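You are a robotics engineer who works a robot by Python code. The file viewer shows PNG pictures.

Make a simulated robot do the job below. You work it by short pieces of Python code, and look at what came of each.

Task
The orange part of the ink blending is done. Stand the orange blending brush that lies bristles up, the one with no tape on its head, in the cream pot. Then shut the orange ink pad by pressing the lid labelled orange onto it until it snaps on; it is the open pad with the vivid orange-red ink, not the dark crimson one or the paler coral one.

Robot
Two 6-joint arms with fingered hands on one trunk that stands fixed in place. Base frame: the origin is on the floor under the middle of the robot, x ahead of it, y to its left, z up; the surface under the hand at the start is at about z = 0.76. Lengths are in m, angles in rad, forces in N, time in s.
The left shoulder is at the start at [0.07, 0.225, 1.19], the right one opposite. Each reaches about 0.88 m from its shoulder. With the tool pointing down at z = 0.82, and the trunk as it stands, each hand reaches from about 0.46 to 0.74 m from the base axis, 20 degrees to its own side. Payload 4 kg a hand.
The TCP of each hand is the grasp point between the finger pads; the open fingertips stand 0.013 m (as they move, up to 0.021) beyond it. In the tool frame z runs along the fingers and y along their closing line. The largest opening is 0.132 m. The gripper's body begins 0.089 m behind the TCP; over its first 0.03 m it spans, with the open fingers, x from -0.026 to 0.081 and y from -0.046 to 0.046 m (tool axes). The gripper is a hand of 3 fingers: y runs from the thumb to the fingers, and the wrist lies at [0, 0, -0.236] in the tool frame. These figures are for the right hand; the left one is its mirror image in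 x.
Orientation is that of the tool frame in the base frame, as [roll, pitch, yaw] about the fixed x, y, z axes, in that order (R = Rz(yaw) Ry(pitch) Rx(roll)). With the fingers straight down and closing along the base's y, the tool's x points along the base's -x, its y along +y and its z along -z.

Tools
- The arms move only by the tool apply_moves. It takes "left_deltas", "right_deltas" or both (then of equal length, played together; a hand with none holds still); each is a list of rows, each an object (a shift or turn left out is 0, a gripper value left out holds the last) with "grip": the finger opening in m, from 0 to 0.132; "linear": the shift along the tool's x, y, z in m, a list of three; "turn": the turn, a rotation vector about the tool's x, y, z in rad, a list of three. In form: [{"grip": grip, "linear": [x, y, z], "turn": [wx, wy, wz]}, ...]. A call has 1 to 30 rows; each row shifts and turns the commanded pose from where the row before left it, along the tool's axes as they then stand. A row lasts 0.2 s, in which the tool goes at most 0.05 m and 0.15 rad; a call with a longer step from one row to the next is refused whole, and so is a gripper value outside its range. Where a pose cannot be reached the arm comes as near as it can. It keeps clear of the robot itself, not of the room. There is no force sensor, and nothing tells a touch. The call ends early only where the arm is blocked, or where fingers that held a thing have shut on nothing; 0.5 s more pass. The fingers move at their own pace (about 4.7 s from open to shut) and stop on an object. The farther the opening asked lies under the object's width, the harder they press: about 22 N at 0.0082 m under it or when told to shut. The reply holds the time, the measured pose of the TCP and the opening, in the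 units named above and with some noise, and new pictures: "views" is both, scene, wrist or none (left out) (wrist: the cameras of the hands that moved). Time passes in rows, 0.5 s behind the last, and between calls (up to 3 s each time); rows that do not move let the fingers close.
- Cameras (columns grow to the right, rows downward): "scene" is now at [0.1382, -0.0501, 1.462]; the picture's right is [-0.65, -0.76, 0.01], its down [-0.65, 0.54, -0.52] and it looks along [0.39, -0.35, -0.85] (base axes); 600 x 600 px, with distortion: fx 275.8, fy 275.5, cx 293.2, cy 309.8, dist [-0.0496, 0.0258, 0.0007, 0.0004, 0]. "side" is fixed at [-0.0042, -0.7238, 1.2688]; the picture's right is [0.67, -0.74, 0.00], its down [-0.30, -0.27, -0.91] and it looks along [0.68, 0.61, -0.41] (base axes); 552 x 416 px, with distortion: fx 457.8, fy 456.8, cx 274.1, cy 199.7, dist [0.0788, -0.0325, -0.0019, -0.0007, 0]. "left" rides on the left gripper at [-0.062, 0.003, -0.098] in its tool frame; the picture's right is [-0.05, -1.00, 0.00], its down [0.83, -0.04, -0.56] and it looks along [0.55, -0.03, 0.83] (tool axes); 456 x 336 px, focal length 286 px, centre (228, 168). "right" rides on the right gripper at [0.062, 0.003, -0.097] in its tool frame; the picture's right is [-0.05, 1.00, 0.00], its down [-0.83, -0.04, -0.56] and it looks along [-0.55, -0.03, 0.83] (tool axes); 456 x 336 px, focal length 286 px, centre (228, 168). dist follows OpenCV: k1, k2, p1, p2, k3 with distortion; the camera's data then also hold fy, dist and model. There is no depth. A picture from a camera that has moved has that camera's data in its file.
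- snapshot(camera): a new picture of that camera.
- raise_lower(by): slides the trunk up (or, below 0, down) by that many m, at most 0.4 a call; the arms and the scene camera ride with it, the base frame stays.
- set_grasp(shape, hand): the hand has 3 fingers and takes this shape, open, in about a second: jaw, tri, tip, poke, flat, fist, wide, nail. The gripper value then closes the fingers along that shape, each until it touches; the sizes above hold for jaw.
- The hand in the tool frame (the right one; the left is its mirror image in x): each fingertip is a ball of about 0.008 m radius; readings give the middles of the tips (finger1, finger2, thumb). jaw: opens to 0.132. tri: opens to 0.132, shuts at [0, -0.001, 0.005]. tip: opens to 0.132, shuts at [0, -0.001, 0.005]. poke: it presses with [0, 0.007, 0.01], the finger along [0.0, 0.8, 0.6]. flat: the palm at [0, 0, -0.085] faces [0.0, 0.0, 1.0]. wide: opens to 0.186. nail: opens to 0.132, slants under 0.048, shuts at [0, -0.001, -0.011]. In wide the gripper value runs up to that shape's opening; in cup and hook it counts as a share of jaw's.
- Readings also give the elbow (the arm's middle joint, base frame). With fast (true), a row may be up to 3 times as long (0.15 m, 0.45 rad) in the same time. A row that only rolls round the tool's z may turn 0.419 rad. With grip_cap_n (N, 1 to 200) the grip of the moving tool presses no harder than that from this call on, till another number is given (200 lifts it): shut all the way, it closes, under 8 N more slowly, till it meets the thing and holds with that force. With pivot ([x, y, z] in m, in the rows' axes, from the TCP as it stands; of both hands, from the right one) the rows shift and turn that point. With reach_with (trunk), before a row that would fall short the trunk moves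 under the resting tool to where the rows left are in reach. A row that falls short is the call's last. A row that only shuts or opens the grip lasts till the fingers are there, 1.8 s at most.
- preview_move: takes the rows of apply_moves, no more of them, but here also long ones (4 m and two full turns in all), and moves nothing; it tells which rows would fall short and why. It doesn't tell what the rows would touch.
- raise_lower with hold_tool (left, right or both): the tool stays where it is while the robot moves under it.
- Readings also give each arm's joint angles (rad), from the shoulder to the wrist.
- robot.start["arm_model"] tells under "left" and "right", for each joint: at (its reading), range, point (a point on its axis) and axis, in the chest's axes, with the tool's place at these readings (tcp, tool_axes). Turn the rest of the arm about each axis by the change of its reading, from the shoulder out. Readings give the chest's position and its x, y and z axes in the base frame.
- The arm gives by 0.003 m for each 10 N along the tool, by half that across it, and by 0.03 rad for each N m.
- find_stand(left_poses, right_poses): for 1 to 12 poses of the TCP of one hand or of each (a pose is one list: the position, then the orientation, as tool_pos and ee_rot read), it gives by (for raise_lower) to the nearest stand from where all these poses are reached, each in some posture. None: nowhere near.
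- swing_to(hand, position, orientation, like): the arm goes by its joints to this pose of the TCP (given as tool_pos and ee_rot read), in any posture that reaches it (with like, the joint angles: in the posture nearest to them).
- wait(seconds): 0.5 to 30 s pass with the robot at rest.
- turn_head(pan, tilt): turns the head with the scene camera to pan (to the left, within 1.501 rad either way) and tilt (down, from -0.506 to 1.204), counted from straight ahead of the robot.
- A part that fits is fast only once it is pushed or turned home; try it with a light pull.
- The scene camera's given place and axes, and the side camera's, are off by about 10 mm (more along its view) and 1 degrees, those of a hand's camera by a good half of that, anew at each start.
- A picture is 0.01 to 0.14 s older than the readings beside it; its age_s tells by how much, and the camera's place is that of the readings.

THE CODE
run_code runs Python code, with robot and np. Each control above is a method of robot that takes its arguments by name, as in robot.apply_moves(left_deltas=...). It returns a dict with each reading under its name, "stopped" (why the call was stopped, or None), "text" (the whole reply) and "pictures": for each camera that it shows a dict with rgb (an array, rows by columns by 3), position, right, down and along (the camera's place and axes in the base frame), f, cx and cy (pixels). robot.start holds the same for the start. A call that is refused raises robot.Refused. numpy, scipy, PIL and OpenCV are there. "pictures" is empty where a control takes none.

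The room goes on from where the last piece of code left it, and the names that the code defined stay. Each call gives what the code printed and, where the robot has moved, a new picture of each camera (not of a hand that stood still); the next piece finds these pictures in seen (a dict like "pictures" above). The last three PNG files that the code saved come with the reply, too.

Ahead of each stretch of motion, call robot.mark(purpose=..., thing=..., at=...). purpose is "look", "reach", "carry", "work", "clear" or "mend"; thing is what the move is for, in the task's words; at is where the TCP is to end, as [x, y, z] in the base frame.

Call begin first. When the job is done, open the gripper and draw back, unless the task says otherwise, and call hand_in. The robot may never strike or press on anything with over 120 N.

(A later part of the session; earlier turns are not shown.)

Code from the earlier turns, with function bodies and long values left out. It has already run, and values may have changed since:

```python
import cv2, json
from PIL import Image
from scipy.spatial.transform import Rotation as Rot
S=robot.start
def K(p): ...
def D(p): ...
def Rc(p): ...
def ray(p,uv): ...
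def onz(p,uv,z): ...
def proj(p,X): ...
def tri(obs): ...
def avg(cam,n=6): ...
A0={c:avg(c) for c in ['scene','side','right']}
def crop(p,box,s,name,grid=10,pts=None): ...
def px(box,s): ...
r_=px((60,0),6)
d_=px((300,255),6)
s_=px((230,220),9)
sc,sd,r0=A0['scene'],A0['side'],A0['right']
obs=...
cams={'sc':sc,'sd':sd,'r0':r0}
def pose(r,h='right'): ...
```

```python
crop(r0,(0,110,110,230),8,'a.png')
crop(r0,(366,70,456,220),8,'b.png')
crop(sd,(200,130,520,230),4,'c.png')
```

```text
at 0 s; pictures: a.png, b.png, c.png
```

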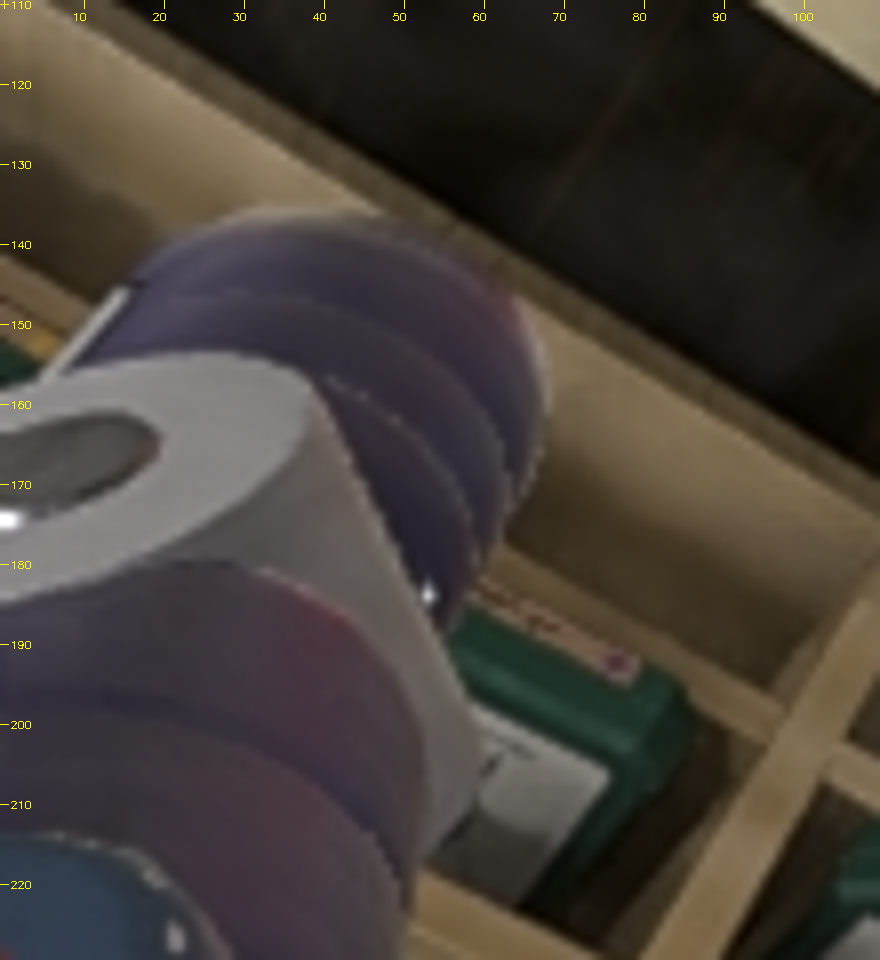

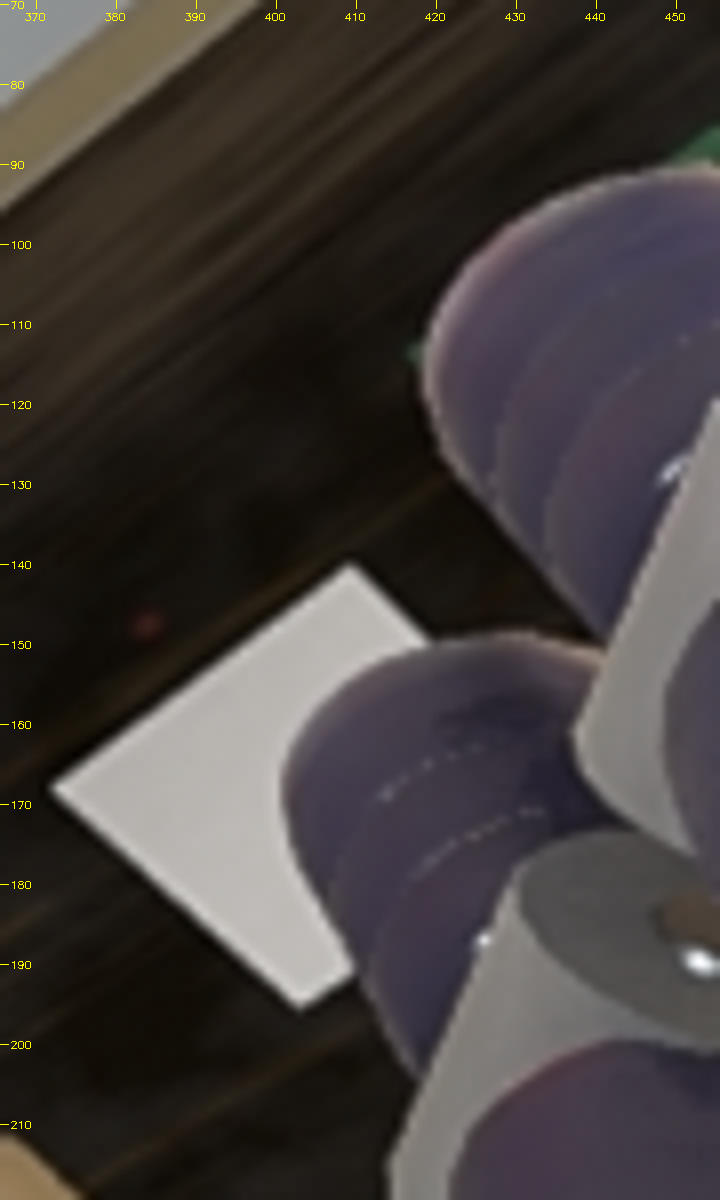

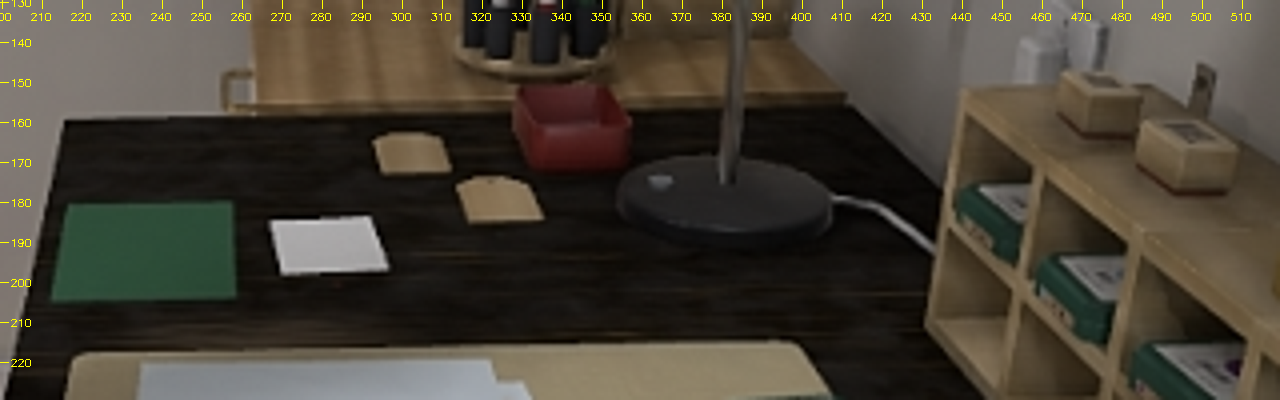

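```python
from scipy.optimize import least_squares
d2=px((200,180),5); s2=px((20,210),4); r2=px((200,0),5); d3=px((200,130),4)
obs.update({
'maskFR':[('sc',s2(736,245)),('sd',d2(647,329)),('r0',r2(214,406))],
'maskFL':[('sc',s2(568,233)),('sd',d2(612,199)),('r0',r2(497,687))],
'maskNL':[('sc',s2(465,468)),('sd',d2(177,204)),('r0',r2(1107,194))],
'maskNR':[('sc',s2(654,489)),('sd',d2(160,339))],
'paperFL':[('sc',s2(613,221)),('sd',d2(654,228)),('r0',r2(403,660))],
'whFR':[('sc',s2(368,268)),('sd',d2(487,89)),('r0',r2(861,843))],
'whNR':[('sc',s2(331,348)),('sd',d2(351,94)),('r0',r2(1050,702))],
'whFL':[('sc',s2(242,263)),('sd',d2(464,21)),('r0',r2(1018,981))],
'whNL':[('sc',s2(200,344)),('sd',d2(338,26))],
'grFR':[('sc',s2(361,388)),('sd',d2(296,123))],
'grNR':[('sc',s2(286,542)),('sd',d2(64,127))],
'grFL':[('sc',s2(130,367)),('sd',d3(233,201))],
'bdot':[('sc',s2(755,89)),('sd',d2(1013,281)),('r0',r_(760,970))],
'lampbtn':[('sc',s2(346,52)),('sd',d3(660,181)),('r0',r2(587,1292))],
})
flat_mat=['paperFR','paperFL','maskFR','maskFL','maskNL','maskNR']; flat_tab=['whFR','whNR','whFL','whNL','grFR','grNR','grFL']
groups=[(flat_mat,0.0006),(flat_tab,0.0006),(['padNR','padNL','padFL','padFR'],0.0002),(['odot','labNL','labFL','labNR','cdot','bdot'],0.0003)]
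pl,Rl=pose(S,'left'); pr,Rr=pose(S)
TL=pl+np.array(S['left_fingertips'])@Rl.T; TR=pr+np.array(S['right_fingertips'])@Rr.T
known=[('sd',TL[0],(152.6,82.4),.7),('sd',TL[1],(144.5,83.5),.7),('sd',TL[2],(186.5,90.3),.7),
('sd',TR[0],(281.3,91.2),.7),('sd',TR[1],(289.5,89.7),.7),('sd',TR[2],(353.3,100.7),.7),
('sc',TR[0],(157,205.5),1),('sc',TR[2],(219.3,172.7),1),
('r0',TR[0],(448,115),8),('r0',TR[1],(427,170),8),('r0',TR[2],(41,159),8)]
ctype={'sc':0,'sd':1,'r0':2}
def corr(p,c):
    q=dict(p); R=Rc(p); U,_,Vt=np.linalg.svd(R); R=U@Vt
    q['position']=np.array(p['position'])+R@c[:3]; R2=R@Rot.from_rotvec(c[3:6]).as_matrix()
    q['right'],q['down'],q['along']=R2.T; return q
def BA(verbose=True):
    global C,X,CC,COV
    names=list(obs); X0=np.array([tri([(cams[o[0]],o[1]) for o in obs[k]])[0] for k in names])
    hc=[k for k in cams if ctype[k]==2]
    n0=18+6*len(hc)
    def unpack(x):
        C=x[:18].reshape(3,6); E=x[18:n0].reshape(-1,6)
        cc={k:corr(cams[k],C[ctype[k]]+(E[hc.index(k)] if k in hc else 0)) for k in cams}
        return C,E,cc,dict(zip(names,x[n0:].reshape(-1,3)))
    def f(x):
        C,E,cc,X=unpack(x); r=[]
        sg=np.array([[.007,.007,.014,.012,.012,.012]]*2+[[.004,.004,.008,.007,.007,.007]])
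        r+=list((C/sg).ravel()); r+=list((E/np.array([.0004]*3+[.001]*3)).ravel())
        for c in cams:
            L=[(X[k],o[1],o[2] if len(o)>2 else .4) for k in names for o in obs[k] if o[0]==c]+[(P_,uv,s) for c2,P_,uv,s in known if c2==c]
            if L: r+=list(((proj(cc[c],np.array([l[0] for l in L]))-np.array([l[1] for l in L]))/np.array([l[2] for l in L])[:,None]).ravel())
        for g,s in groups:
            z=np.array([X[k][2] for k in g]); r+=list((z-z.mean())/s)
        zm=np.mean([X[k][2] for k in flat_mat]); zt=np.mean([X[k][2] for k in flat_tab])
        r+=[(zm-.761)/.004,(zm-zt-.002)/.002]
        return np.array(r)
    s=least_squares(f,np.r_[np.zeros(n0),X0.ravel()],x_scale=.01,loss='soft_l1',f_scale=2)
    C,E,CC,X=unpack(s.x); sdv=np.sqrt(np.diag(np.linalg.inv(s.jac.T@s.jac)))
    print('rms',np.sqrt(np.mean(s.fun**2))); print(C)
    if verbose:
        for i,k in enumerate(names): print(k,X[k],sdv[n0+3*i:n0+3*i+3],[round(float(np.linalg.norm(proj(CC[o[0]],X[k])-o[1])),1) for o in obs[k]])
        for c,P_,uv,s_g in known: print(c,proj(CC[c],P_)-uv)
BA()
```

```text
rms 0.5769069676306546
[[-0.0017 -0.0079  0.0015 -0.0134  0.0211 -0.0022]
 [ 0.0013  0.0027  0.0026  0.0093 -0.0004  0.001 ]
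 [-0.0018  0.0029  0.0106 -0.0032 -0.0108 -0.0081]]
padNR [ 0.6518 -0.3938  0.7794] [0.0021 0.0017 0.0024] [1.2, 0.1, 0.3]
padNL [ 0.6893 -0.3583  0.7794] [0.0021 0.0016 0.0024] [0.6, 0.2, 0.1]
padFL [ 0.7263 -0.3955  0.7794] [0.0023 0.0018 0.0024] [0.6, 0.2, 0.1]
padFR [ 0.6879 -0.4315  0.7795] [0.0022 0.0018 0.0024] [0.8, 0.2, 0.0]
paperFR [ 0.6539 -0.3584  0.7629] [0.0021 0.0016 0.0024] [0.4, 0.3, 0.3]
odot [ 0.6195 -0.5659  0.773 ] [0.0026 0.0022 0.0026] [0.2, 0.1]
labNL [ 0.6082 -0.522   0.7731] [0.0025 0.002  0.0026] [0.1, 0.1]
labFL [ 0.6569 -0.5553  0.7731] [0.0027 0.0023 0.0026] [0.8, 0.2]
labNR [ 0.5753 -0.5718  0.7731] [0.0026 0.0022 0.0026] [0.7, 0.2]
cdot [ 0.8061 -0.3875  0.7731] [0.0026 0.0019 0.0026] [0.2, 0.4, 0.3]
bristle [ 0.6057 -0.3977  0.7849] [0.0024 0.0017 0.0025] [0.1, 0.1]
tail2 [ 0.5322 -0.3065  0.7691] [0.0021 0.0015 0.0025] [0.0, 0.0]
maskFR [ 0.7412 -0.2153  0.7639] [0.0023 0.0015 0.0025] [0.9, 0.9, 0.2]
maskFL [ 0.8424 -0.1201  0.763 ] [0.0029 0.0018 0.0025] [0.4, 0.2, 0.2]
maskNL [0.693  0.0371 0.763 ] [0.0022 0.0023 0.0024] [0.2, 0.3, 0.1]
maskNR [ 0.5924 -0.0582  0.7633] [0.0018 0.002  0.0024] [0.2, 0.2]
paperFL [ 0.8307 -0.1534  0.7629] [0.0028 0.0017 0.0025] [0.1, 0.4, 0.2]
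whFR [0.9152 0.0204 0.7596] [0.0038 0.0025 0.0028] [0.1, 0.2, 0.1]
whNR [0.8584 0.072  0.7596] [0.0034 0.0027 0.0028] [0.1, 0.1, 0.0]
whFL [0.9843 0.0964 0.7597] [0.0045 0.0031 0.0028] [0.2, 0.1, 0.2]
whNL [0.9272 0.1471 0.7596] [0.0044 0.0033 0.0028] [0.3, 0.2]
grFR [0.8093 0.068  0.7595] [0.0033 0.0027 0.0028] [0.1, 0.2]
grNR [0.7211 0.1566 0.7595] [0.0029 0.0032 0.0028] [0.2, 0.2]
grFL [0.9377 0.1948 0.7598] [0.0046 0.0037 0.0028] [0.1, 0.3]
bdot [ 0.8771 -0.3189  0.7731] [0.003  0.0019 0.0026] [0.1, 0.2, 0.1]
lampbtn [ 1.1328 -0.0604  0.7864] [0.006  0.0028 0.0035] [0.1, 0.1, 0.1]
sd [[0.0022 0.1659]]
sd [[0.0472 0.2098]]
sd [[-0.1925 -0.2623]]
sd [[ 0.4112 -0.0826]]
sd [[0.1414 0.0986]]
sd [[-0.2406 -0.2607]]
sc [[ 0.1221 -0.8686]]
sc [[-0.6966  0.325 ]]
r0 [[-3.3724 -3.192 ]]
r0 [[-3.5336 -2.3876]]
r0 [[ 1.9445 -0.6865]]
at 0 s; pictures: none, as the robot has not moved
```

```python
csc,csd,cr0=CC['sc'],CC['sd'],CC['r0']
rim_sd=[d2(*q) for q in [(189,615),(210,570),(260,542),(330,531),(400,541),(460,574),(486,622),(465,667),(420,695),(340,711),(260,695),(210,662)]]
rim_sc=[s_(*q) for q in [(530,760),(555,690),(610,648),(675,636),(745,655),(800,705),(821,770),(795,838),(740,876),(680,886),(610,868),(555,822)]]
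def f(x):
    return [np.linalg.norm(onz(c,uv,x[2])[:2]-x[:2])-x[3] for c,L in [(csd,rim_sd),(csc,rim_sc)] for uv in L]
s=least_squares(f,[.4,-.33,.86,.04]); print('rim',s.x,np.array(s.fun)); pot=s.x
for z in [.765,.769,.773]:
    print(z,'tail',onz(csd,d_(93,519),z),'fat',onz(csd,d_(175,457),z),'neck',onz(csd,d_(330,370),z),'neck2',onz(csd,d_(370,345),z),'headc',onz(csd,d_(420,310),z))
    print('   sc fat',onz(csc,s_(565,635),z),'neck',onz(csc,s_(465,522),z),onz(csc,s_(432,478),z))
print('fat edges',onz(csc,s_(543,645),.769),onz(csc,s_(582,620),.769))
print('bottle top on z',[onz(csd,d_(392,682),z) for z in (.86,.88,.9,.92)])
def ortho(c,x0,x1,y0,y1,z,res=.0004):
    xs=np.arange(x1,x0,-res); ys=np.arange(y1,y0,-res)
    G=np.stack(list(np.meshgrid(xs,ys,indexing='ij'))+[np.full((len(xs),len(ys)),z)],-1)
    uv=proj(c,G.reshape(-1,3)).reshape(len(xs),len(ys),2).astype(np.float32)
    im=cv2.remap(c['rgb'],uv[...,0],uv[...,1],cv2.INTER_CUBIC)
    for x in np.arange(np.ceil(x0*50)/50,x1,.02):
        i=int(round((x1-x)/res)); cv2.putText(im,'%.2f'%x,(0,i+4),0,.35,(255,255,0),1)
        for y in np.arange(np.ceil(y0*50)/50,y1,.02):
            j=int(round((y1-y)/res)); cv2.circle(im,(j,i),1,(0,255,255),-1)
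    for y in np.arange(np.ceil(y0*50)/50,y1,.02):
        j=int(round((y1-y)/res)); cv2.putText(im,'%.2f'%y,(j-18,10),0,.33,(255,255,0),1)
    return im
Image.fromarray(np.hstack([ortho(c,.44,.76,-.62,-.33,.770) for c in (csc,csd)])).save('a.png')
```

```text
rim [ 0.4038 -0.3409  0.8571  0.0428] [ 0.0002  0.0018  0.0015  0.0004 -0.0004 -0.0003  0.0014  0.0016  0.0011
  0.0008 -0.0008 -0.0012 -0.0004 -0.0011 -0.0005 -0.0002 -0.0008 -0.0014
 -0.0007 -0.      0.0003  0.0002 -0.0005 -0.001 ]
0.765 tail [ 0.4735 -0.3806  0.765 ] fat [ 0.5083 -0.3821  0.765 ] neck [ 0.5689 -0.3927  0.765 ] neck2 [ 0.5864 -0.395   0.765 ] headc [ 0.6106 -0.3969  0.765 ]
   sc fat [ 0.5042 -0.388   0.765 ] neck [ 0.5636 -0.3924  0.765 ] [ 0.5864 -0.3959  0.765 ]
0.769 tail [ 0.4697 -0.3833  0.769 ] fat [ 0.5042 -0.3848  0.769 ] neck [ 0.5643 -0.3954  0.769 ] neck2 [ 0.5817 -0.3976  0.769 ] headc [ 0.6057 -0.3995  0.769 ]
   sc fat [ 0.5021 -0.3861  0.769 ] neck [ 0.5612 -0.3905  0.769 ] [ 0.5839 -0.3939  0.769 ]
0.773 tail [ 0.4659 -0.3861  0.773 ] fat [ 0.5002 -0.3876  0.773 ] neck [ 0.5597 -0.398   0.773 ] neck2 [ 0.577  -0.4002  0.773 ] headc [ 0.6008 -0.4021  0.773 ]
   sc fat [ 0.5001 -0.3842  0.773 ] neck [ 0.5588 -0.3885  0.773 ] [ 0.5813 -0.3919  0.773 ]
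fat edges [ 0.5037 -0.3776  0.769 ] [ 0.5032 -0.3947  0.769 ]
bottle top on z [array([ 0.3856, -0.5183,  0.86  ]), array([ 0.3665, -0.5284,  0.88  ]), array([ 0.3473, -0.5386,  0.9   ]), array([ 0.3282, -0.5487,  0.92  ])]
at 0 s; pictures: a.png
```

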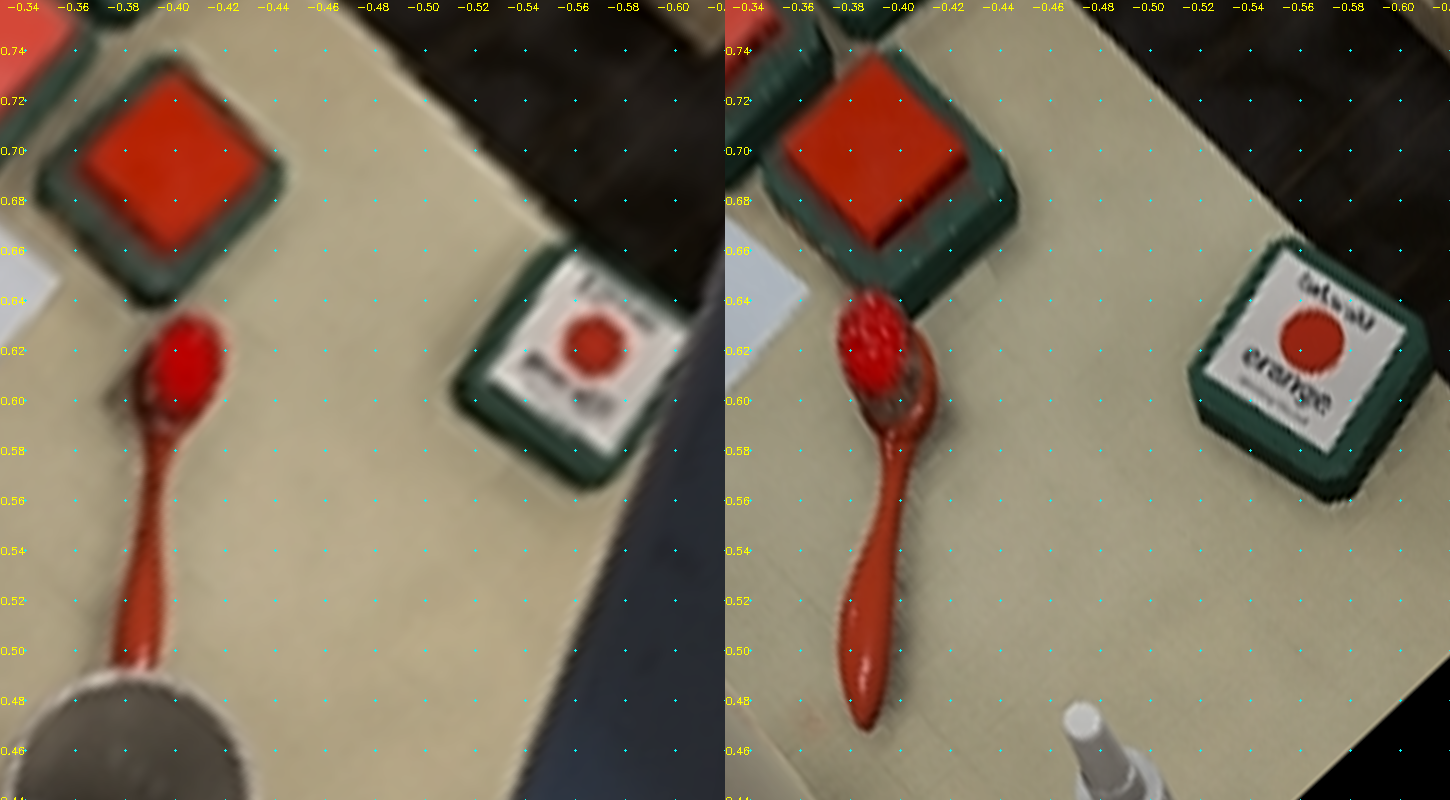

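```python
M=S['arm_model']['right']; q0=np.array(M['at']); rng=np.array(M['range'])
cp=np.array(S['chest position']); cA=np.array(S['chest axes']).T
def fk(q,cp=cp,full=False):
    R=np.eye(3);t=np.zeros(3);pts=[]
    for i in range(7):
        a=np.array(M['axis'][i]);p=np.array(M['point'][i]); pts.append(cp+cA@(R@p+t))
        Ri=Rot.from_rotvec(a*(q[i]-q0[i])).as_matrix(); t=t+R@(p-Ri@p); R=R@Ri
    P_=cp+cA@(R@np.array(M['tcp'])+t); Rt=cA@R@np.array(M['tool_axes']).T
    return (P_,Rt,pts) if full else (P_,Rt)
print(fk(q0))
idx=[0,1,3,4,5,6]
def ik(p,R,qs=q0,cp=cp):
    def f(x):
        q=np.zeros(7);q[idx]=x;P_,Rt=fk(q,cp)
        return np.r_[P_-p,.2*Rot.from_matrix(Rt@R.T).as_rotvec()]
    s=least_squares(f,np.clip(qs[idx],rng[idx,0]+1e-3,rng[idx,1]-1e-3),bounds=(rng[idx,0],rng[idx,1]))
    q=np.zeros(7);q[idx]=s.x;return q,np.linalg.norm(s.fun)
Rz=lambda d:Rot.from_euler('z',d,degrees=True).as_matrix()
Ry=lambda d:Rot.from_euler('y',d,degrees=True).as_matrix()
Rdown=np.diag([-1.,1,-1])
qg,e=ik(np.array([.568,-.393,.776]),Rz(-6)@Rdown);print('grasp',qg,e)
for th in (60,70,80):
  for psi in (-20,-6,10,25,40,60):
    q,e=ik(np.array([.404,-.341,.88]),Rz(psi)@Ry(-th)@Rdown,qg)
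    q2,e2=ik(np.array([.404,-.341,.98]),Rz(psi)@Ry(-th)@Rdown,q)
    print(th,psi,q.round(2),round(e,4),q2.round(2),round(e2,4),fk(q,full=True)[2][3].round(2))
print(robot.snapshot(camera='right')['text'])
```

```text
(array([ 0.6389, -0.2245,  1.127 ]), array([[-0.9998,  0.0004,  0.0216],
       [ 0.0004,  1.    , -0.0002],
       [-0.0216, -0.0002, -0.9998]]))
grasp [ 1.8777  0.3806  0.      1.242  -0.1932 -0.624  -1.6729] 1.4178782245474064e-13
60 -20 [ 1.91  0.6   0.    2.51 -0.1   1.69 -1.86] 0.01 [ 2.11  0.29  0.    2.51  0.26  1.63 -1.66] 0.0775 [ 0.33 -0.41  1.25]
60 -6 [ 2.15  1.57  0.    2.51 -0.53  1.14 -2.79] 0.0099 [ 2.26  1.57  0.    2.51 -0.6   1.18 -2.77] 0.0763 [ 0.09 -0.55  1.17]
60 10 [ 2.11  1.57  0.    2.42 -0.73  0.96 -2.77] 0.0408 [ 2.25  1.57  0.    2.51 -0.67  1.07 -2.84] 0.0895 [ 0.09 -0.55  1.17]
60 25 [ 2.08  1.57  0.    2.22 -1.19  0.7  -2.44] 0.0647 [ 2.31  1.57  0.    2.51 -0.58  0.93 -3.  ] 0.1123 [ 0.08 -0.55  1.16]
60 40 [ 2.25  1.57  0.    1.83 -2.63  0.59 -1.02] 0.0659 [ 2.43  1.46  0.    1.71 -2.86  0.87 -0.59] 0.1182 [ 0.09 -0.55  1.17]
60 60 [ 2.77  1.8   0.    1.74 -0.78 -0.97 -3.  ] 0.0491 [ 2.9   1.63  0.    1.7  -0.57 -1.15 -3.  ] 0.0695 [ 0.07 -0.54  1.11]
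70 -20 [ 1.75  0.46  0.    2.48 -0.08  1.95 -1.71] 0.0 [ 1.9   0.64  0.    2.51 -0.25  2.01 -1.92] 0.0579 [ 0.36 -0.37  1.21]
70 -6 [ 2.13  1.84  0.    2.45 -0.83  0.98 -2.83] 0.0 [ 2.11  1.57  0.    2.51 -0.9   1.29 -2.64] 0.0548 [ 0.01 -0.54  1.12]
70 10 [ 1.99  1.57  0.    2.32 -1.13  1.   -2.46] 0.0267 [ 2.1   1.57  0.    2.51 -0.97  1.2  -2.68] 0.0726 [ 0.08 -0.55  1.16]
70 25 [ 2.    1.57  0.    2.1  -1.61  0.83 -2.05] 0.0455 [ 2.07  1.57  0.    2.41 -1.2   1.05 -2.53] 0.1011 [ 0.08 -0.55  1.16]
70 40 [ 2.13  1.57  0.    1.84 -2.35  0.78 -1.34] 0.046 [ 2.35  1.57  0.    1.73 -2.66  0.95 -0.91] 0.1031 [ 0.09 -0.55  1.17]
70 60 [ 2.85  1.94  0.    1.66 -0.78 -1.08 -3.  ] 0.0619 [ 2.95  1.77  0.    1.64 -0.57 -1.22 -3.  ] 0.0745 [ 0.06 -0.53  1.07]
80 -20 [ 1.7   0.6   0.    2.42 -0.3   2.01 -1.84] 0.0216 [ 1.87  0.89  0.    2.51 -0.61  2.01 -2.17] 0.0374 [ 0.34 -0.41  1.2 ]
80 -6 [ 1.66  0.86  0.    2.35 -0.77  1.89 -2.11] 0.0 [ 2.05  1.57  0.    2.51 -1.05  1.37 -2.6 ] 0.0309 [ 0.28 -0.47  1.18]
80 10 [ 1.93  1.57  0.    2.23 -1.37  1.07 -2.27] 0.0076 [ 2.02  1.57  0.    2.47 -1.18  1.26 -2.55] 0.0565 [ 0.08 -0.55  1.16]
80 25 [ 1.96  1.57  0.    2.04 -1.77  0.96 -1.91] 0.0227 [ 2.01  1.57  0.    2.19 -1.65  1.11 -2.09] 0.0804 [ 0.08 -0.55  1.16]
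80 40 [ 2.07  1.57  0.    1.84 -2.27  0.93 -1.44] 0.0229 [ 2.2   1.57  0.    1.81 -2.36  1.07 -1.28] 0.0812 [ 0.08 -0.55  1.16]
80 60 [ 2.25  1.57  0.    1.68 -2.81  1.01 -0.96] 0.0013 [ 2.41  1.53  0.    1.62 -2.86  1.2  -0.76] 0.0495 [ 0.09 -0.55  1.17]
taken
at 0 s; pictures: none, as the robot has not moved
```

```python
def P6(p,R): return [float(v) for v in list(p)+list(Rot.from_matrix(R).as_euler('xyz'))]
def fs(*L):
    r=robot.find_stand(right_poses=[P6(*l) for l in L]); return r['text']
print('brush',fs(([.568,-.393,.776],Rz(-6)@Rdown)))
print('lid',fs(([.616,-.5635,.776],Rz(55.6)@Rdown)))
print('pad',fs(([.689,-.395,.786],Rz(44.4)@Rdown)))
print('pad+',fs(([.689,-.395,.786],Rz(44.4)@Rdown),([.689,-.395,.83],Rz(44.4)@Rdown),([.616,-.5635,.776],Rz(55.6)@Rdown),([.616,-.5635,.83],Rz(55.6)@Rdown)))
for psi in (-60,-45,-30,-15,75,90,110,130):
    R=Rz(psi)@Ry(-70)@Rdown
    print(psi,fs(([.404,-.341,.88],R),([.404,-.341,.97],R)))
```

```text
brush by: -0.1
lid by: None
pad by: None
pad+ by: None
-60 by: None
-45 by: 0.1
-30 by: 0.1
-15 by: 0.1
75 by: 0.1
90 by: 0.0
110 by: -0.2
130 by: -0.1
at 0 s; pictures: scene, side
```

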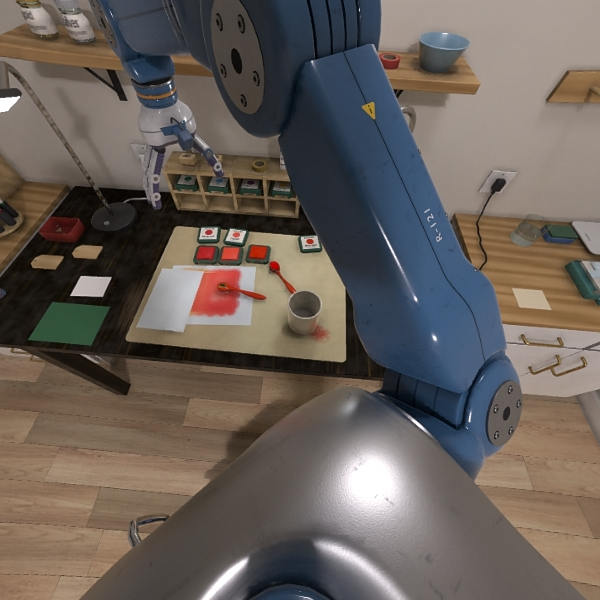

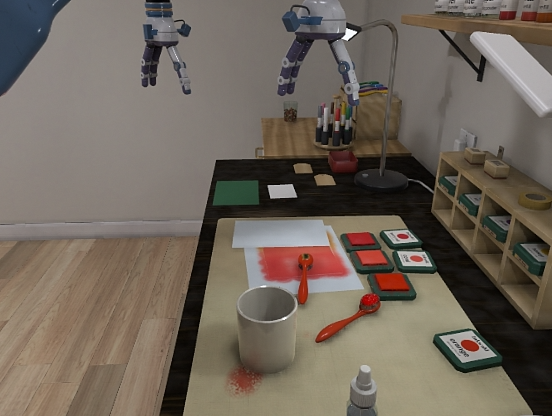

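```python
cmd_p,cmd_R=pose(S)
def row(p0,R0,p1,R1,g=None):
    d={'linear':[float(v) for v in R0.T@(np.array(p1)-p0)],'turn':[float(v) for v in Rot.from_matrix(R0.T@R1).as_rotvec()]}
    if g is not None: d['grip']=float(g)
    return d
def prev(*L):
    p,R=cmd_p,cmd_R;rows=[]
    for p1,R1 in L: rows.append(row(p,R,p1,R1));p,R=np.array(p1),R1
    return robot.preview_move(right_deltas=rows)['text']
print('brush',prev(([.568,-.393,.776],Rz(-6)@Rdown)))
print('lid',prev(([.616,-.5635,.776],Rz(55.6)@Rdown)))
print('pad',prev(([.689,-.395,.786],Rz(44.4)@Rdown)))
for psi in (-45,-30,-15,75,90,110):
    R=Rz(psi)@Ry(-70)@Rdown
    print(psi,prev(([.55,-.393,.86],Rz(-6)@Rdown),([.404,-.341,.97],R),([.404,-.341,.88],R)))
```

```text
brush every row is in reach
right fingertips at the last pose, as now bent (base frame): [[0.565, -0.317, 0.771], [0.589, -0.32, 0.771], [0.561, -0.466, 0.772]]
lid right hand would fall short: row 1 (row 1: the arm is stretched; short by 0.044 m and 0.087 rad; no clear posture reaches the last pose from here; it does with the tool turned by [-0.297, -0.436, 0.0] rad about the base axes; with reach_with the robot looks for a place from which the rows are in reach)
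right fingertips at the last pose, as now bent (base frame): [[0.549, -0.531, 0.771], [0.562, -0.511, 0.771], [0.678, -0.605, 0.773]]
pad right hand would fall short: row 1 (row 1: the arm is stretched; short by 0.052 m and 0.122 rad; the last pose is in reach with the trunk moved by -0.1 m; with reach_with the robot looks for a place from which the rows are in reach)
right fingertips at the last pose, as now bent (base frame): [[0.629, -0.349, 0.781], [0.647, -0.333, 0.782], [0.742, -0.448, 0.784]]
-45 right hand would fall short: row 2, 3 (row 2: joint 3 at its end (1 is at the shoulder); short by 0.057 m and 0.419 rad; the last pose is in reach with the trunk moved by 0.05 m; with reach_with the robot looks for a place from which the rows are in reach)
right fingertips at the last pose, as now bent (base frame): [[0.457, -0.288, 0.866], [0.462, -0.294, 0.889], [0.354, -0.395, 0.877]]
-30 right hand would fall short: row 2, 3 (row 2: joint 3 at its end (1 is at the shoulder); short by 0.066 m and 0.436 rad; another posture of the arm reaches the last pose; with reach_with the robot looks for a place from which the rows are in reach)
right fingertips at the last pose, as now bent (base frame): [[0.442, -0.276, 0.866], [0.449, -0.28, 0.888], [0.37, -0.406, 0.877]]
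-15 right hand would fall short: row 2, 3 (row 2: the arm can't take that pose from this posture; short by 0.079 m and 0.524 rad; another posture of the arm reaches the last pose; with reach_with the robot looks for a place from which the rows are in reach)
right fingertips at the last pose, as now bent (base frame): [[0.424, -0.268, 0.866], [0.432, -0.27, 0.888], [0.388, -0.413, 0.877]]
75 right hand would fall short: row 2, 3 (row 2: the arm can't take that pose from this posture; short by 0.104 m and 0.96 rad; another posture of the arm reaches the last pose; with reach_with the robot looks for a place from which the rows are in reach)
right fingertips at the last pose, as now bent (base frame): [[0.333, -0.32, 0.865], [0.335, -0.312, 0.887], [0.477, -0.356, 0.878]]
90 right hand would fall short: row 2, 3 (row 2: the arm can't take that pose from this posture; short by 0.087 m and 0.908 rad; another posture of the arm reaches the last pose; with reach_with the robot looks for a place from which the rows are in reach)
right fingertips at the last pose, as now bent (base frame): [[0.33, -0.339, 0.865], [0.33, -0.331, 0.887], [0.479, -0.336, 0.878]]
110 right hand would fall short: row 2, 3 (row 2: joint 6 at its end (1 is at the shoulder); short by 0.086 m and 1.03 rad; another posture of the arm reaches the last pose; with reach_with the robot looks for a place from which the rows are in reach)
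right fingertips at the last pose, as now bent (base frame): [[0.334, -0.364, 0.865], [0.331, -0.357, 0.887], [0.473, -0.311, 0.878]]
at 0 s; pictures: scene, side
```

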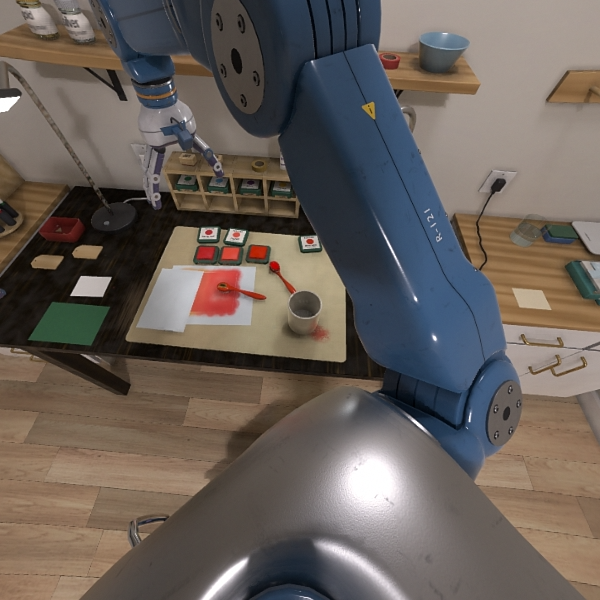

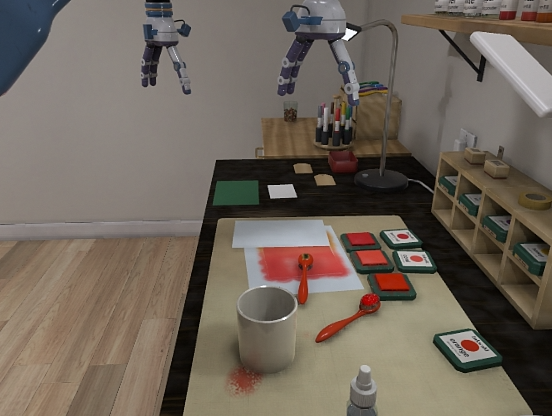

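```python
Tt=Rot.from_euler('y',.0216).as_matrix()
cA=Tt@np.array(S['chest axes']).T; cp=Tt@np.array(S['chest position'])+np.array([-.001,-.001,0])
print(fk(q0,cp),fk(q0,cp,True)[2][1])
def ok(*L): return prev(*L).startswith('every')
for (y,z) in [(-.225,.95),(-.225,.78),(-.395,.786),(-.5635,.776),(-.5635,.95),(-.395,.95)]:
    lo,hi=.45,.8
    for i in range(7):
        m=(lo+hi)/2
        if ok(([.5,y,z],Rdown),([m,y,z],Rdown)): lo=m
        else: hi=m
    q,e=ik(np.array([lo,y,z]),Rdown,qg,cp)
    print(y,z,round(lo,3),q.round(2),round(e,4),np.linalg.norm(np.array([lo,y,z+.236])-fk(q0,cp,True)[2][1]),prev(([.5,y,z],Rdown),([hi,y,z],Rdown))[:150])
```

```text
(array([ 0.6621, -0.2255,  1.1129]), array([[-1.    ,  0.0004,  0.    ],
       [ 0.0004,  1.    , -0.0002],
       [-0.    , -0.0002, -1.    ]])) [ 0.0944 -0.2256  1.189 ]
-0.225 0.95 0.718 [ 1.92 -0.    0.    0.68  0.   -1.22 -1.57] 0.0 0.6235577509607337 right hand would fall short: row 2 (row 2: the arm is stretched; short by 0.005 m and 0.0 rad; no clear posture reaches the last pose from here; it do
-0.225 0.78 0.691 [ 1.66 -0.    0.    0.71  0.   -0.93 -1.57] 0.0 0.6208016179864224 right hand would fall short: row 2 (row 2: the arm is stretched; short by 0.003 m and 0.0 rad; the last pose is in reach with the trunk moved by -0.05
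-0.395 0.786 0.671 [ 1.66  0.29  0.    0.67 -0.02 -0.96 -1.85] 0.0 0.6241741541767271 right hand would fall short: row 2 (row 2: the arm is stretched; short by 0.006 m and 0.0 rad; the last pose is in reach with the trunk moved by -0.05
-0.5635 0.776 0.592 [ 1.63  0.6   0.    0.63 -0.02 -0.97 -2.16] 0.0 0.6271224506424171 right hand would fall short: row 2 (row 2: the arm is stretched; short by 0.004 m and 0.0 rad; the last pose is in reach with the trunk moved by -0.05
-0.5635 0.95 0.622 [ 1.96  0.6   0.    0.64 -0.22 -1.25 -2.07] 0.0 0.6267439677682337 right hand would fall short: row 2 (row 2: the arm is stretched; short by 0.003 m and 0.0 rad; no clear posture reaches the last pose from here; it do
-0.395 0.95 0.696 [ 1.93  0.29  0.    0.66 -0.1  -1.24 -1.81] 0.0 0.6250747659969386 right hand would fall short: row 2 (row 2: the arm is stretched; short by 0.005 m and 0.0 rad; no clear posture reaches the last pose from here; it do
at 0 s; pictures: scene, side
```

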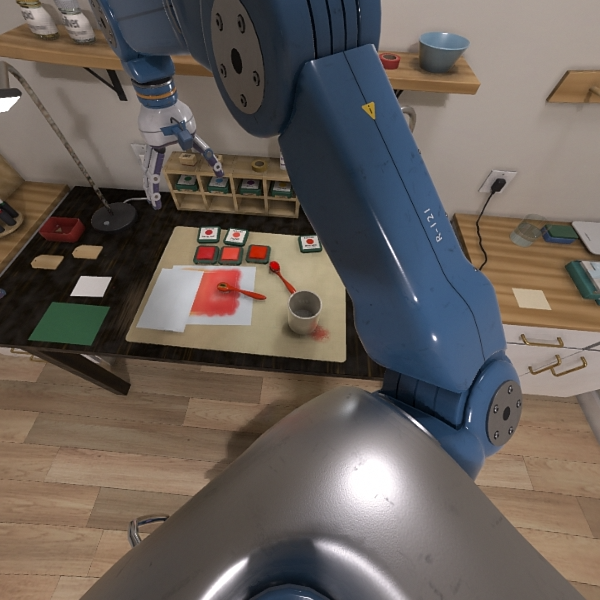

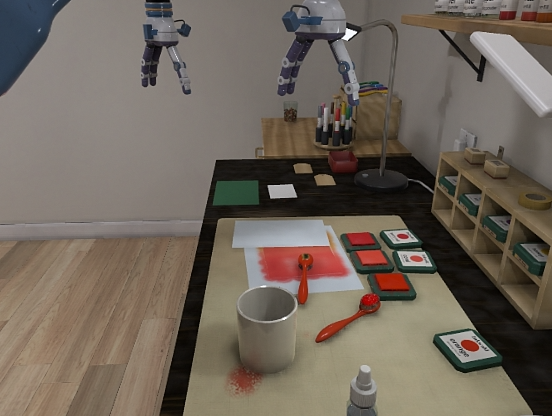

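```python
from scipy.ndimage import map_coordinates
def samp(c,Pts):
    uv=proj(c,Pts); return np.stack([map_coordinates(c['rgb'][...,k].astype(float),[uv[:,1],uv[:,0]],order=1) for k in range(3)],-1)
tail=np.array([.469,-.383,.769]); bd=np.array([np.cos(np.radians(-6)),np.sin(np.radians(-6)),0]); bn=np.array([-bd[1],bd[0],0])
def prof(c,g):
    t=np.arange(-.025,.025,.0002); v=0
    for dg in (-.002,-.001,0,.001,.002):
        s=samp(c,tail+bd*(g+dg)+t[:,None]*bn); v=v+(s[:,0]-s[:,1])/5
    v=v-np.median(np.r_[v[:20],v[-20:]]); m=np.where(v>v.max()*.5)[0]
    d=tail+bd*g-c['position']; sl=d@bn/d[2]
    return (t[m[0]]+t[m[-1]])/2,t[m[-1]]-t[m[0]],sl
for g in np.arange(.03,.125,.01):
    a,b=prof(csc,g),prof(csd,g); dz=(b[0]-a[0])/(a[2]-b[2])
    print(round(g,3),'z',round(.769+dz,4),'lat',round(a[0]+a[2]*dz,4),'w',round(a[1]/np.hypot(1,a[2]),4),round(b[1]/np.hypot(1,b[2]),4))
crop(sd,(305,285,390,350),14,'a.png')
crop(sd,(420,0,552,200),6,'b.png')
crop(sc,(360,60,520,280),5,'c.png')
print('lamp',tri([(csc,(10,100)),(csd,(348,35))]))
```

```text
0.03 z 0.7697 lat 0.0013 w 0.0162 0.0151
0.04 z 0.7702 lat 0.0011 w 0.0162 0.0156
0.05 z 0.7704 lat 0.0009 w 0.0153 0.0148
0.06 z 0.7697 lat 0.0007 w 0.0136 0.0129
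0.07 z 0.7688 lat 0.0004 w 0.0116 0.0104
0.08 z 0.7672 lat 0.0001 w 0.0105 0.0083
0.09 z 0.766 lat -0.0001 w 0.0103 0.0072
0.1 z 0.7658 lat -0.0005 w 0.0098 0.0072
0.11 z 0.7662 lat -0.001 w 0.0114 0.0095
0.12 z 0.7679 lat -0.0021 w 0.0162 0.0137
lamp (array([ 1.02  , -0.0469,  1.1846]), [0.0032, 0.0032])
at 0 s; pictures: a.png, b.png, c.png
```

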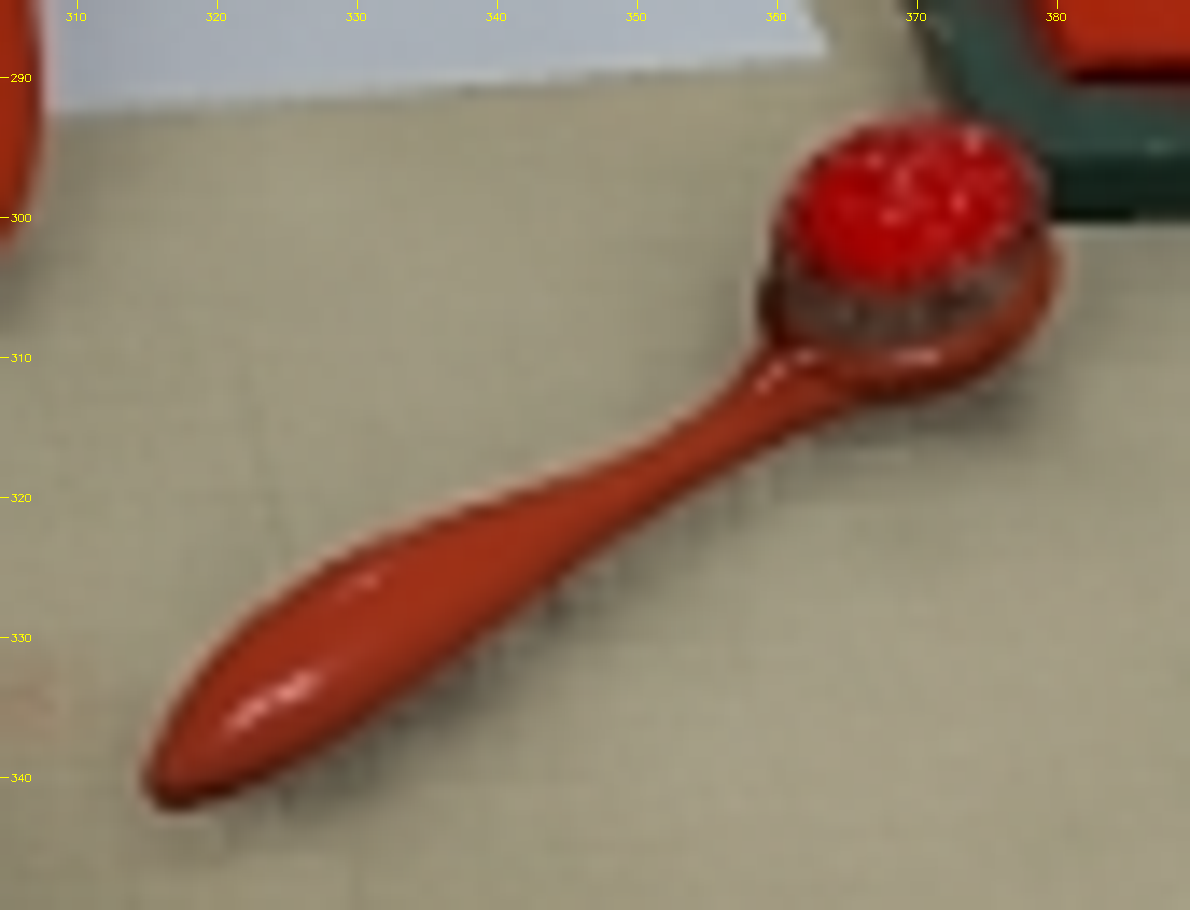

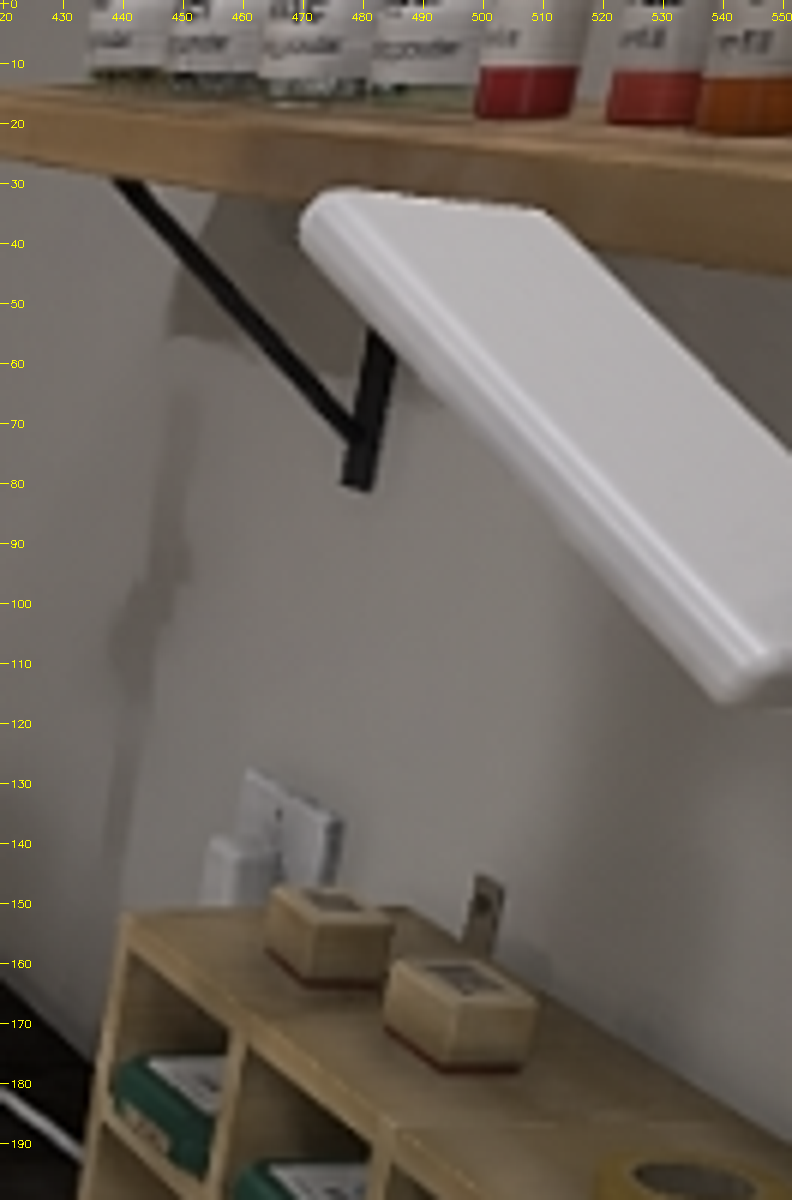

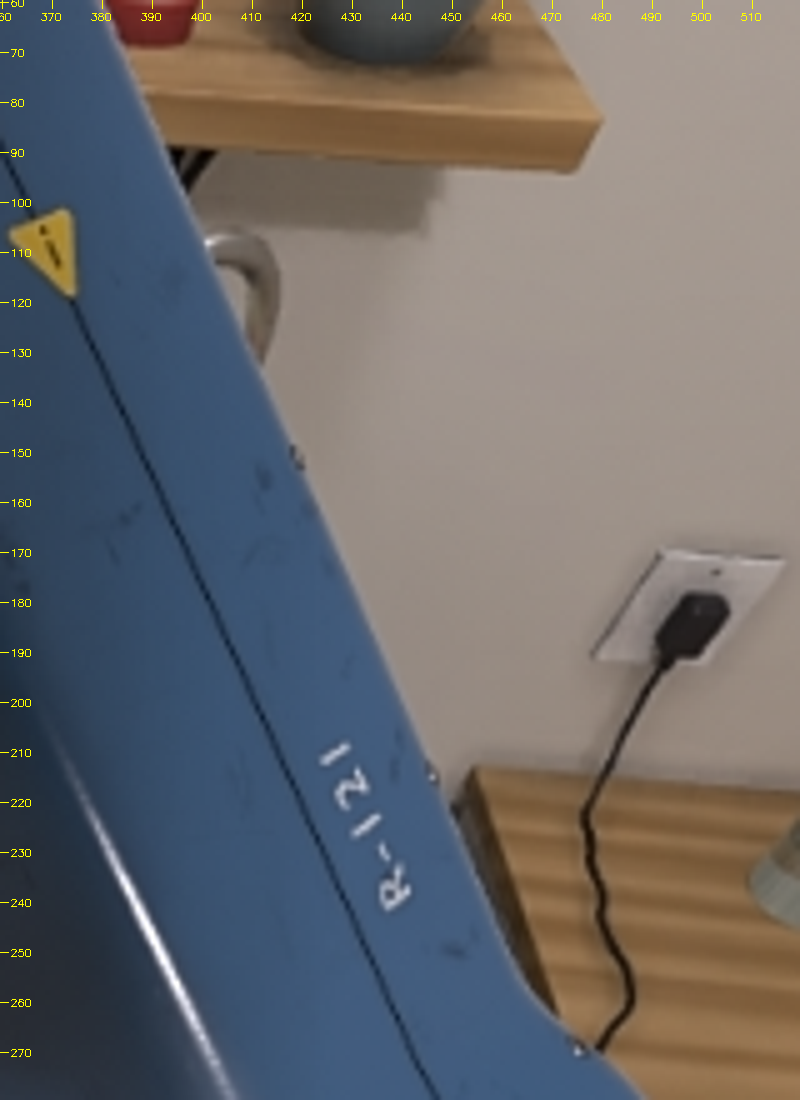

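```python
for uv in [(471,37),(510,35),(540,115),(548,108)]:
    o,d=ray(csd,uv)
    print(uv)
    for t in (.35,.45,.55,.65,.75):
        Q=o+d*t; print('   ',t,Q,proj(csc,Q).round(0))
o,d=ray(csc,(406,107))
for t in (.6,.7,.8,.9): print(t,o+d*t,proj(csd,o+d*t).round(0))
print('desk right edge',onz(csc,(383,378),.76),onz(csc,(452,213),.76),'back edge',onz(csc,(72,187),.76),onz(csc,(165,192),.76))
print('cubby',onz(csc,(177,210),.76),onz(csc,(298,218),.76))
crop(sc,(0,20,200,250),5,'a.png'); crop(sd,(320,0,440,200),5,'b.png')
```

```text
(471, 37)
    0.35 [ 0.3248 -0.6023  1.2406] [[466. 130.]]
    0.45 [ 0.4183 -0.5675  1.2335] [[407. 118.]]
    0.55 [ 0.5118 -0.5328  1.2265] [[355. 108.]]
    0.65 [ 0.6053 -0.498   1.2195] [[308.  99.]]
    0.75 [ 0.6988 -0.4632  1.2124] [[265.  92.]]
(510, 35)
    0.35 [ 0.3321 -0.6235  1.242 ] [[469. 124.]]
    0.45 [ 0.4276 -0.5948  1.2354] [[412. 111.]]
    0.55 [ 0.5232 -0.5661  1.2287] [[362. 100.]]
    0.65 [ 0.6187 -0.5375  1.2221] [[318.  91.]]
    0.75 [ 0.7143 -0.5088  1.2154] [[278.  82.]]
(540, 115)
    0.35 [ 0.3325 -0.6509  1.1948] [[462. 146.]]
    0.45 [ 0.4283 -0.63    1.1747] [[411. 139.]]
    0.55 [ 0.524  -0.6092  1.1546] [[367. 133.]]
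    0.65 [ 0.6197 -0.5883  1.1345] [[329. 128.]]
    0.75 [ 0.7154 -0.5674  1.1143] [[296. 124.]]
(548, 108)
    0.35 [ 0.3341 -0.654   1.1994] [[464. 143.]]
    0.45 [ 0.4303 -0.634   1.1806] [[412. 135.]]
    0.55 [ 0.5265 -0.614   1.1618] [[368. 129.]]
    0.65 [ 0.6226 -0.594   1.143 ] [[330. 123.]]
    0.75 [ 0.7188 -0.574   1.1242] [[297. 118.]]
0.6 [ 0.4165 -0.5468  1.2571] [[451.   6.]]
0.7 [ 0.4617 -0.6289  1.2225] [[565.  50.]]
0.8 [ 0.507  -0.7111  1.1879] [[686.  96.]]
0.9 [ 0.5522 -0.7933  1.1533] [[809. 144.]]
desk right edge [ 0.1402 -0.3916  0.76  ] [ 0.3886 -1.1243  0.76  ] back edge [ 1.4608 -0.0346  0.76  ] [ 1.196  -0.3092  0.76  ]
cubby [ 1.0678 -0.2941  0.76  ] [ 0.7438 -0.6219  0.76  ]
at 0 s; pictures: a.png, b.png
```

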